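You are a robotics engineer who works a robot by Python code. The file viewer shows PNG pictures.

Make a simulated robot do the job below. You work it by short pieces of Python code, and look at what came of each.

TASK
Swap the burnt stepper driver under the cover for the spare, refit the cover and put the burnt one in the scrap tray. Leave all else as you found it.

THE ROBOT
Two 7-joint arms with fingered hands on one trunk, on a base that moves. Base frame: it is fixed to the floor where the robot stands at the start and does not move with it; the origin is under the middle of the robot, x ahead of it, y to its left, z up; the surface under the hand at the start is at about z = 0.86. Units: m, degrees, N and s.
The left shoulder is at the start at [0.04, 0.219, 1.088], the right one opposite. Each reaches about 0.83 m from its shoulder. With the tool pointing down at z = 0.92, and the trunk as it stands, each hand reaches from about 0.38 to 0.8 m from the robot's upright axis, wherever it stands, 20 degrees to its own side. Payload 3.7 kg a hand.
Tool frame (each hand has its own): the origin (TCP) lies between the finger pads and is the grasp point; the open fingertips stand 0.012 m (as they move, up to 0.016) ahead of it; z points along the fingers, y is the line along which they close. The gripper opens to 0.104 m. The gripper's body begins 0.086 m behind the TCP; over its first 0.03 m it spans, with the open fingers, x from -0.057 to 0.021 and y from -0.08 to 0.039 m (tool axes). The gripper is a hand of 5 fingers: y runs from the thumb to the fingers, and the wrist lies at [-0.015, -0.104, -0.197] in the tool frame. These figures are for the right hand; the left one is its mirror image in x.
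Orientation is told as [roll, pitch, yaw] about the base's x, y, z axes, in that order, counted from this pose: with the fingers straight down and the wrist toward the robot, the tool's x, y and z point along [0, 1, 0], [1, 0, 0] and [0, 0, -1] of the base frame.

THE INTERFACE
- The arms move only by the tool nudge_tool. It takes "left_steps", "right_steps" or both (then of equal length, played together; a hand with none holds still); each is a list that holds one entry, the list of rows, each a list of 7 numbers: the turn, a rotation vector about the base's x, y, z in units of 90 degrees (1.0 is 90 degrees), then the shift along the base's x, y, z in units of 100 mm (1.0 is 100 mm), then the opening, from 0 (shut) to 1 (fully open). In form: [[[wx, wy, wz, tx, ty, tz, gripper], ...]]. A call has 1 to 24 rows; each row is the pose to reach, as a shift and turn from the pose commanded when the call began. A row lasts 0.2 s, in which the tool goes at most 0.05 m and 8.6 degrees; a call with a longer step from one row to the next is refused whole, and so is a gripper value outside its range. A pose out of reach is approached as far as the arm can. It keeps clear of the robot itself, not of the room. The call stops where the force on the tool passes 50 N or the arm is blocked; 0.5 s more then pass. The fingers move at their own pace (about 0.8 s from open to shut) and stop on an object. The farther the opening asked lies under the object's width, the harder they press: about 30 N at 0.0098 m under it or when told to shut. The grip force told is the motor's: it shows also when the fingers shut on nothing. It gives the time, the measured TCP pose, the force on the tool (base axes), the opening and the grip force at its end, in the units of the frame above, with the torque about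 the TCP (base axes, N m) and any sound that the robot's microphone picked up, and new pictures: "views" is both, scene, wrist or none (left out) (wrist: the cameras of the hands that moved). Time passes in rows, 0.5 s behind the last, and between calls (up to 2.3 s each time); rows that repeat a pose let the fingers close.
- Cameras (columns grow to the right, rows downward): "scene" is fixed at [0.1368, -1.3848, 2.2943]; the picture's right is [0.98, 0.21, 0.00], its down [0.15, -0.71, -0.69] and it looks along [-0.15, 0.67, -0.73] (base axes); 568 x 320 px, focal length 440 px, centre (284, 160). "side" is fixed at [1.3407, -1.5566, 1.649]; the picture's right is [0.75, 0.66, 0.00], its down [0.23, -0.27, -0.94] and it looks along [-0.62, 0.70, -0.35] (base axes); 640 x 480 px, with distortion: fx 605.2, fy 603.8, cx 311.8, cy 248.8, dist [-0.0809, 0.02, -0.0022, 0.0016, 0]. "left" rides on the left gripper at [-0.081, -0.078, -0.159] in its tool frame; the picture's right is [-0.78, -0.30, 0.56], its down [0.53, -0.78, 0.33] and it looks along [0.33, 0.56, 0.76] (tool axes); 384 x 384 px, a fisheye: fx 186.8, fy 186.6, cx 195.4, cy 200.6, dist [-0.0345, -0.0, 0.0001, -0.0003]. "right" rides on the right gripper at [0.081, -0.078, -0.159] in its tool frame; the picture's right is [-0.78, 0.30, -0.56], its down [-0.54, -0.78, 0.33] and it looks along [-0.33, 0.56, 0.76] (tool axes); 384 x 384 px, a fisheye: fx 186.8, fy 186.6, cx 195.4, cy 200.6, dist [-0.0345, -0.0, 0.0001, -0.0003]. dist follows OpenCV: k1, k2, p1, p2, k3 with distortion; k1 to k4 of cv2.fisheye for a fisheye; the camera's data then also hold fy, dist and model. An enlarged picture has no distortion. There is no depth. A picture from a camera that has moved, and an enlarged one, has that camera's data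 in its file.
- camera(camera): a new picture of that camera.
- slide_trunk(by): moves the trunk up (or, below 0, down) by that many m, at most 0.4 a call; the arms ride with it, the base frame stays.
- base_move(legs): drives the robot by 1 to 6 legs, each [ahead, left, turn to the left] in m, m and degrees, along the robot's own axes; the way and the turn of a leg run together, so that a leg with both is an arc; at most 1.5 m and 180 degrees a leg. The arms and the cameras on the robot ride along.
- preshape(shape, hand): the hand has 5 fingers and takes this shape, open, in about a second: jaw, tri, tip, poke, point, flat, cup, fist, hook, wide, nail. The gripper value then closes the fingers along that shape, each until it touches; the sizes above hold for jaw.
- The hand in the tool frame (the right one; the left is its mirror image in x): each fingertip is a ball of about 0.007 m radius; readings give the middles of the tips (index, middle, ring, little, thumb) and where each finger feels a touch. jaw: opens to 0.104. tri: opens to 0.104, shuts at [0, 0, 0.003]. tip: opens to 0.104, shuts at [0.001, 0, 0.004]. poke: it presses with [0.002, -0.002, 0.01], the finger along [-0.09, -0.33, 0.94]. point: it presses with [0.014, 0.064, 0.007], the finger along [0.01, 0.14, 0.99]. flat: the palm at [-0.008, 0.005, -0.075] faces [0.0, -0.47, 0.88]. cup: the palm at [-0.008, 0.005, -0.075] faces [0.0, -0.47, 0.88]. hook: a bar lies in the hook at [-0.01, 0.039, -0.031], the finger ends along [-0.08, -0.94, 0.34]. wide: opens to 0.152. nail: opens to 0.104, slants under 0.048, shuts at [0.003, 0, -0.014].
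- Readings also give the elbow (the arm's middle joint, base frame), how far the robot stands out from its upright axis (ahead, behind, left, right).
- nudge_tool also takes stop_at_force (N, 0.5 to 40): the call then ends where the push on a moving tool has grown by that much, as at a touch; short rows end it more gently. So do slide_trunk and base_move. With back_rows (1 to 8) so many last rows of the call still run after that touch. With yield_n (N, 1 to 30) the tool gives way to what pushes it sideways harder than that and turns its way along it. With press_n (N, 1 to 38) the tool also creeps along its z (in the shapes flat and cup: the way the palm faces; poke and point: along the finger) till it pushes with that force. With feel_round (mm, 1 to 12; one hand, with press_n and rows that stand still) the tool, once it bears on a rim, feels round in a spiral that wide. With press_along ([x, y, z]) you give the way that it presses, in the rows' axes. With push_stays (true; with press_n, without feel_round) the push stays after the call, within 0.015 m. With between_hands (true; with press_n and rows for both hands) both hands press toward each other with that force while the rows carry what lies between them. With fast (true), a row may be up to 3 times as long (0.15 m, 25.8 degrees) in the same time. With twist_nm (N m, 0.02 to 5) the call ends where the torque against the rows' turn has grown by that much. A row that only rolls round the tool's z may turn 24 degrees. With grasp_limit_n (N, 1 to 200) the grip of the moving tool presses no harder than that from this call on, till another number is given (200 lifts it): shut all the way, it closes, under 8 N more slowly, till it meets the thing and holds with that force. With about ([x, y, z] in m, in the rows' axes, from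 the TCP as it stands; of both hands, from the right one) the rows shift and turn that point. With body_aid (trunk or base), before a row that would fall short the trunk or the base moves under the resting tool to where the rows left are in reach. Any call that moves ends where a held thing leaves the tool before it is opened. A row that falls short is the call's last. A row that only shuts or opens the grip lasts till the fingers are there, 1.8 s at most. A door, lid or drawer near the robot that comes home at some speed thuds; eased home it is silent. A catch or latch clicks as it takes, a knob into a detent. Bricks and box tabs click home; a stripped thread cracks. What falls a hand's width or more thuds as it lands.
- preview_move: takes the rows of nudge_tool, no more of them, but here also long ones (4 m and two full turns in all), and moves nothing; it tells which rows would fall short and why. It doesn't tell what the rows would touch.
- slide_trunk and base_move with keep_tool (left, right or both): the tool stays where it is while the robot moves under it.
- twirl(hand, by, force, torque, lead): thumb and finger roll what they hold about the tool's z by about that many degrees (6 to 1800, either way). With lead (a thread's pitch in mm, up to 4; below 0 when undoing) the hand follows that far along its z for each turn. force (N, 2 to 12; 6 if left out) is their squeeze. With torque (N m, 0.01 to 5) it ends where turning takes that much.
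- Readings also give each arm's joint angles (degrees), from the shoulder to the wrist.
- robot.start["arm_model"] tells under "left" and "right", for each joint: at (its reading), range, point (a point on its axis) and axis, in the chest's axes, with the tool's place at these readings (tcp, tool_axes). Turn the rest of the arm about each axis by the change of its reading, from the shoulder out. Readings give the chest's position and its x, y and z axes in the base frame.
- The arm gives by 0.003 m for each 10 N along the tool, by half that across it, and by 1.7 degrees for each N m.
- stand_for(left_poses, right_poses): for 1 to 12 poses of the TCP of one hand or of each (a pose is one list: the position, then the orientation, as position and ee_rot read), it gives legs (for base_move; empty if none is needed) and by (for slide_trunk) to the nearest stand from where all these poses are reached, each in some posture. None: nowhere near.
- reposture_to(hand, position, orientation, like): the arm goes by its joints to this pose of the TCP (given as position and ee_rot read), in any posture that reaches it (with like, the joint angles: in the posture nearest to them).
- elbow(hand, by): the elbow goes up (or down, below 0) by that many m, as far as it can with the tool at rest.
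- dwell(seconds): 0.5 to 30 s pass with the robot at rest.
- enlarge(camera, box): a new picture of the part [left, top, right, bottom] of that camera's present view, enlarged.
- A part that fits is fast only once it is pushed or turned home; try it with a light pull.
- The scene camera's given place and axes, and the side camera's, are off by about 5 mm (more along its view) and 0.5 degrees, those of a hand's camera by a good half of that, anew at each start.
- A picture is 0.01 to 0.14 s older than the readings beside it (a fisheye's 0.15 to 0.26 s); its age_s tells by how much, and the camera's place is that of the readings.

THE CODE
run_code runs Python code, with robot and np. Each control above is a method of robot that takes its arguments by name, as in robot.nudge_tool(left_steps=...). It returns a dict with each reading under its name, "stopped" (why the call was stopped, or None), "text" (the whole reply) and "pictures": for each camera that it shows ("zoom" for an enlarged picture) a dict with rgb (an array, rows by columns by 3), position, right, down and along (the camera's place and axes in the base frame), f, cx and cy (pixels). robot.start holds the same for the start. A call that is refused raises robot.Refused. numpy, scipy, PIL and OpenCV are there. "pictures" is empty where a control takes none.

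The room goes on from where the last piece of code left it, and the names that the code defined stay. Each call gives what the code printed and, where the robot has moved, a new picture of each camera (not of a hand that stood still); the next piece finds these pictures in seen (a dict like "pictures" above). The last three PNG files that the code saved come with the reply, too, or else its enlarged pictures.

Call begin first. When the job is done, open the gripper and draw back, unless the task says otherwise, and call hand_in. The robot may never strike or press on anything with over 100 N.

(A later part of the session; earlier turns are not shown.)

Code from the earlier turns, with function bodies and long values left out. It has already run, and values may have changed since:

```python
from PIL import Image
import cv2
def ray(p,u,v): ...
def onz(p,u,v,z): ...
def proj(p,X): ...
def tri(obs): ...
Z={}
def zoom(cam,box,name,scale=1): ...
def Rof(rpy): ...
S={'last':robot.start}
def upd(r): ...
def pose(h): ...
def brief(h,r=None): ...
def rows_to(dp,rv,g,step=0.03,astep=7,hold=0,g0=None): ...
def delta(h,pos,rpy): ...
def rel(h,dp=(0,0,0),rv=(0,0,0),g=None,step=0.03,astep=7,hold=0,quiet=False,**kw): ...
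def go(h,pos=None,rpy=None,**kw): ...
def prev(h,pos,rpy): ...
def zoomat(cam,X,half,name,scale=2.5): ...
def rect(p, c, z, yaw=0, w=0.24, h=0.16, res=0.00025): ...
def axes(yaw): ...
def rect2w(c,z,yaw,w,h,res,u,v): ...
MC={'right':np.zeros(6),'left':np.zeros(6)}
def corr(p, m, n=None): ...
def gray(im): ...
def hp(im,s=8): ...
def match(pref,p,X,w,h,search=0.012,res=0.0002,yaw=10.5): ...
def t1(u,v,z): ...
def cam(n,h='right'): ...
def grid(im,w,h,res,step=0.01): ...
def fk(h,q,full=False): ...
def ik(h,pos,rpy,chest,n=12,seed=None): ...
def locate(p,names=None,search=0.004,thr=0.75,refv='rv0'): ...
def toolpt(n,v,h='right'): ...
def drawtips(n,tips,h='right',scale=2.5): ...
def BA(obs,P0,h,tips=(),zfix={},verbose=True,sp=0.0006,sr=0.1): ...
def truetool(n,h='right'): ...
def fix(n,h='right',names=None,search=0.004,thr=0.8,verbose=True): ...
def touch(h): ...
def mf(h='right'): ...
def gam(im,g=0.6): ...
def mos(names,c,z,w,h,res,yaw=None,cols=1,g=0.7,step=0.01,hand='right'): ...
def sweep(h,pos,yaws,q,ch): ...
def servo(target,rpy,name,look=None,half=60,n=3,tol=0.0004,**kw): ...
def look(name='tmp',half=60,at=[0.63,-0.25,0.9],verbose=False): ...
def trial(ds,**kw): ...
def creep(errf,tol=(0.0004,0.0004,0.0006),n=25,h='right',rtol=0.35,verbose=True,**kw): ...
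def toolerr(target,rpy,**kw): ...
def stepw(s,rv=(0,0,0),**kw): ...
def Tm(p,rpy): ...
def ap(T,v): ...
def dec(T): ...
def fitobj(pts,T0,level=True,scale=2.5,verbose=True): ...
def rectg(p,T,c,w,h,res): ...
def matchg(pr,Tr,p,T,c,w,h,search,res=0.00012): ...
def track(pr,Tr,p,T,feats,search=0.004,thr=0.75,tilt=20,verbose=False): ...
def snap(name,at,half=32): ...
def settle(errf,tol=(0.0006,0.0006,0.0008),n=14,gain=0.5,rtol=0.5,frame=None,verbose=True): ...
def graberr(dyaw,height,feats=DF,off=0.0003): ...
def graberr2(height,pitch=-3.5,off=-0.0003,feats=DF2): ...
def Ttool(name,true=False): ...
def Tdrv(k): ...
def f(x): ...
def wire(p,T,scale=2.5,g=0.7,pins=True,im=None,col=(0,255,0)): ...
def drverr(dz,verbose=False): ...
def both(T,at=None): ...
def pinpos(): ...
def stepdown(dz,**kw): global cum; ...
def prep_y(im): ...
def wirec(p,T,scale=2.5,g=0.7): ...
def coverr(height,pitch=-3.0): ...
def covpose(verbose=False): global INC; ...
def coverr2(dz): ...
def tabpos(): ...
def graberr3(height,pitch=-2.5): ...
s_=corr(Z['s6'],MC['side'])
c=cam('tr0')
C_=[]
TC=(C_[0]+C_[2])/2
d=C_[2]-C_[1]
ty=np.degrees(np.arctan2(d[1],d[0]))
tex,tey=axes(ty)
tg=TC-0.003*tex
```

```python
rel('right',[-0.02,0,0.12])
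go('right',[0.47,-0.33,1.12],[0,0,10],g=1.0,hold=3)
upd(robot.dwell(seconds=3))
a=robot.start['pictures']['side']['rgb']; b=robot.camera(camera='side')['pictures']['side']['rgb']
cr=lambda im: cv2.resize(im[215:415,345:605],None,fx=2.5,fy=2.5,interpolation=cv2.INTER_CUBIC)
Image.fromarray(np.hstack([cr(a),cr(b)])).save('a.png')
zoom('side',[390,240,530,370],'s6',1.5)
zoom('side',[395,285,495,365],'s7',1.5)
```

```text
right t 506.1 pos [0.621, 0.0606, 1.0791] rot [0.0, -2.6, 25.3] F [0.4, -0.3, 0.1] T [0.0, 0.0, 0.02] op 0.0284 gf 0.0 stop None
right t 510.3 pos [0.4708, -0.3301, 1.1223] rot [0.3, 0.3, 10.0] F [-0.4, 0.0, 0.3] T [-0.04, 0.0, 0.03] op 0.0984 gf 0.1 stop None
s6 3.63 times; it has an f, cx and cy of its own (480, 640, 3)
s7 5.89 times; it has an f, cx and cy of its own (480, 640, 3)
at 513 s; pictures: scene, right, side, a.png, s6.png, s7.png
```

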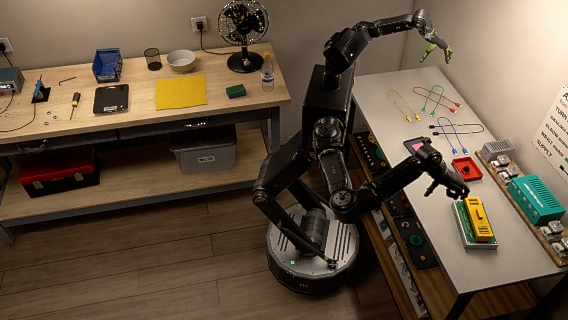

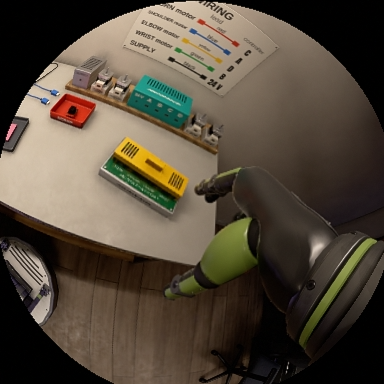

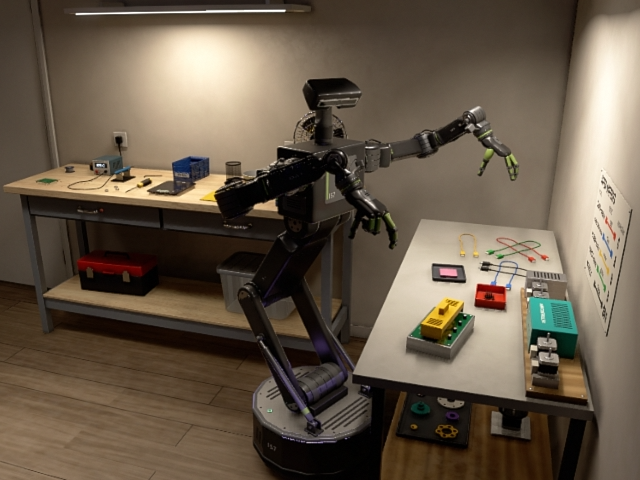

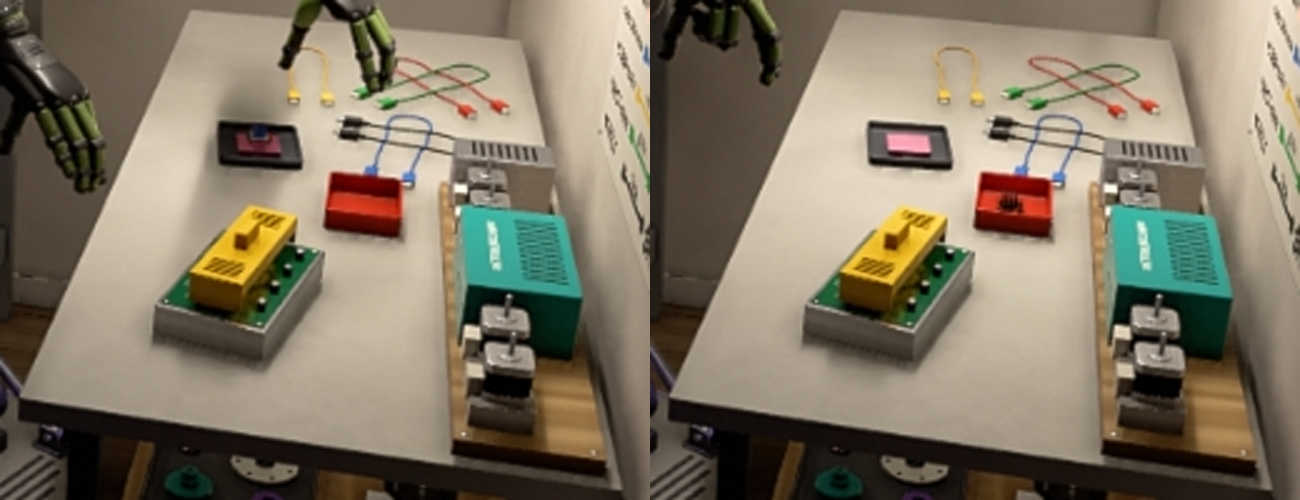

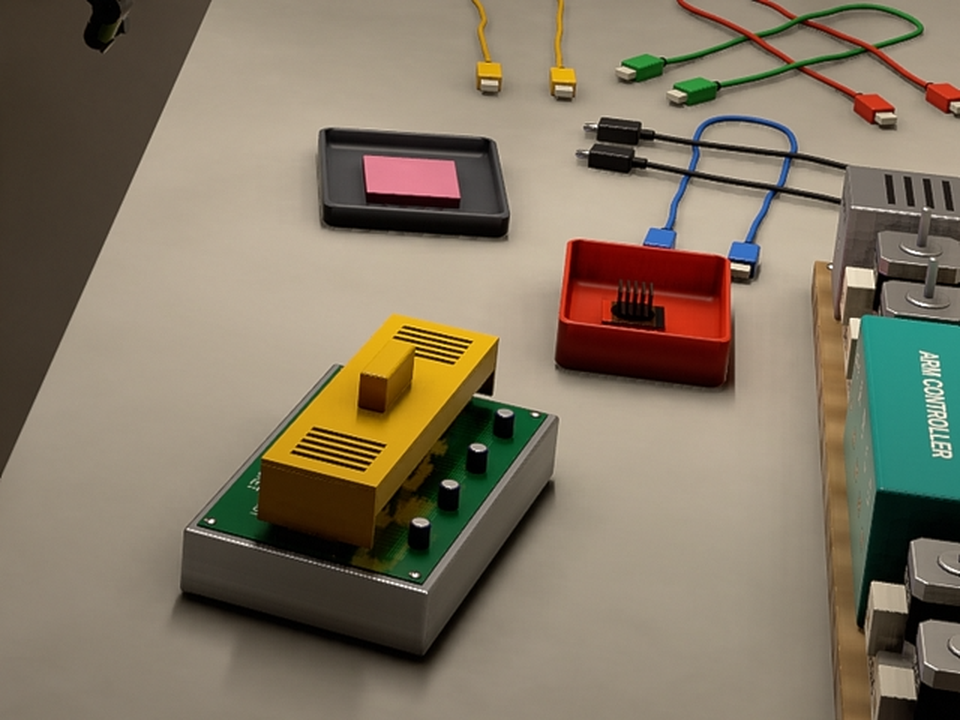

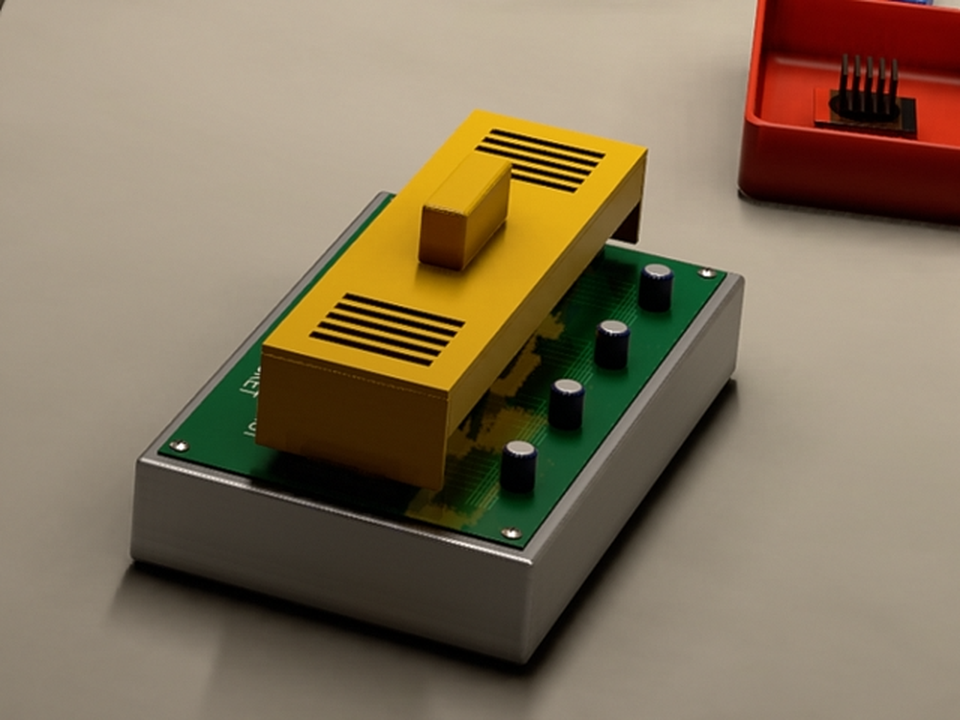

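Request:
hand_in()

```text
Handed in.
```

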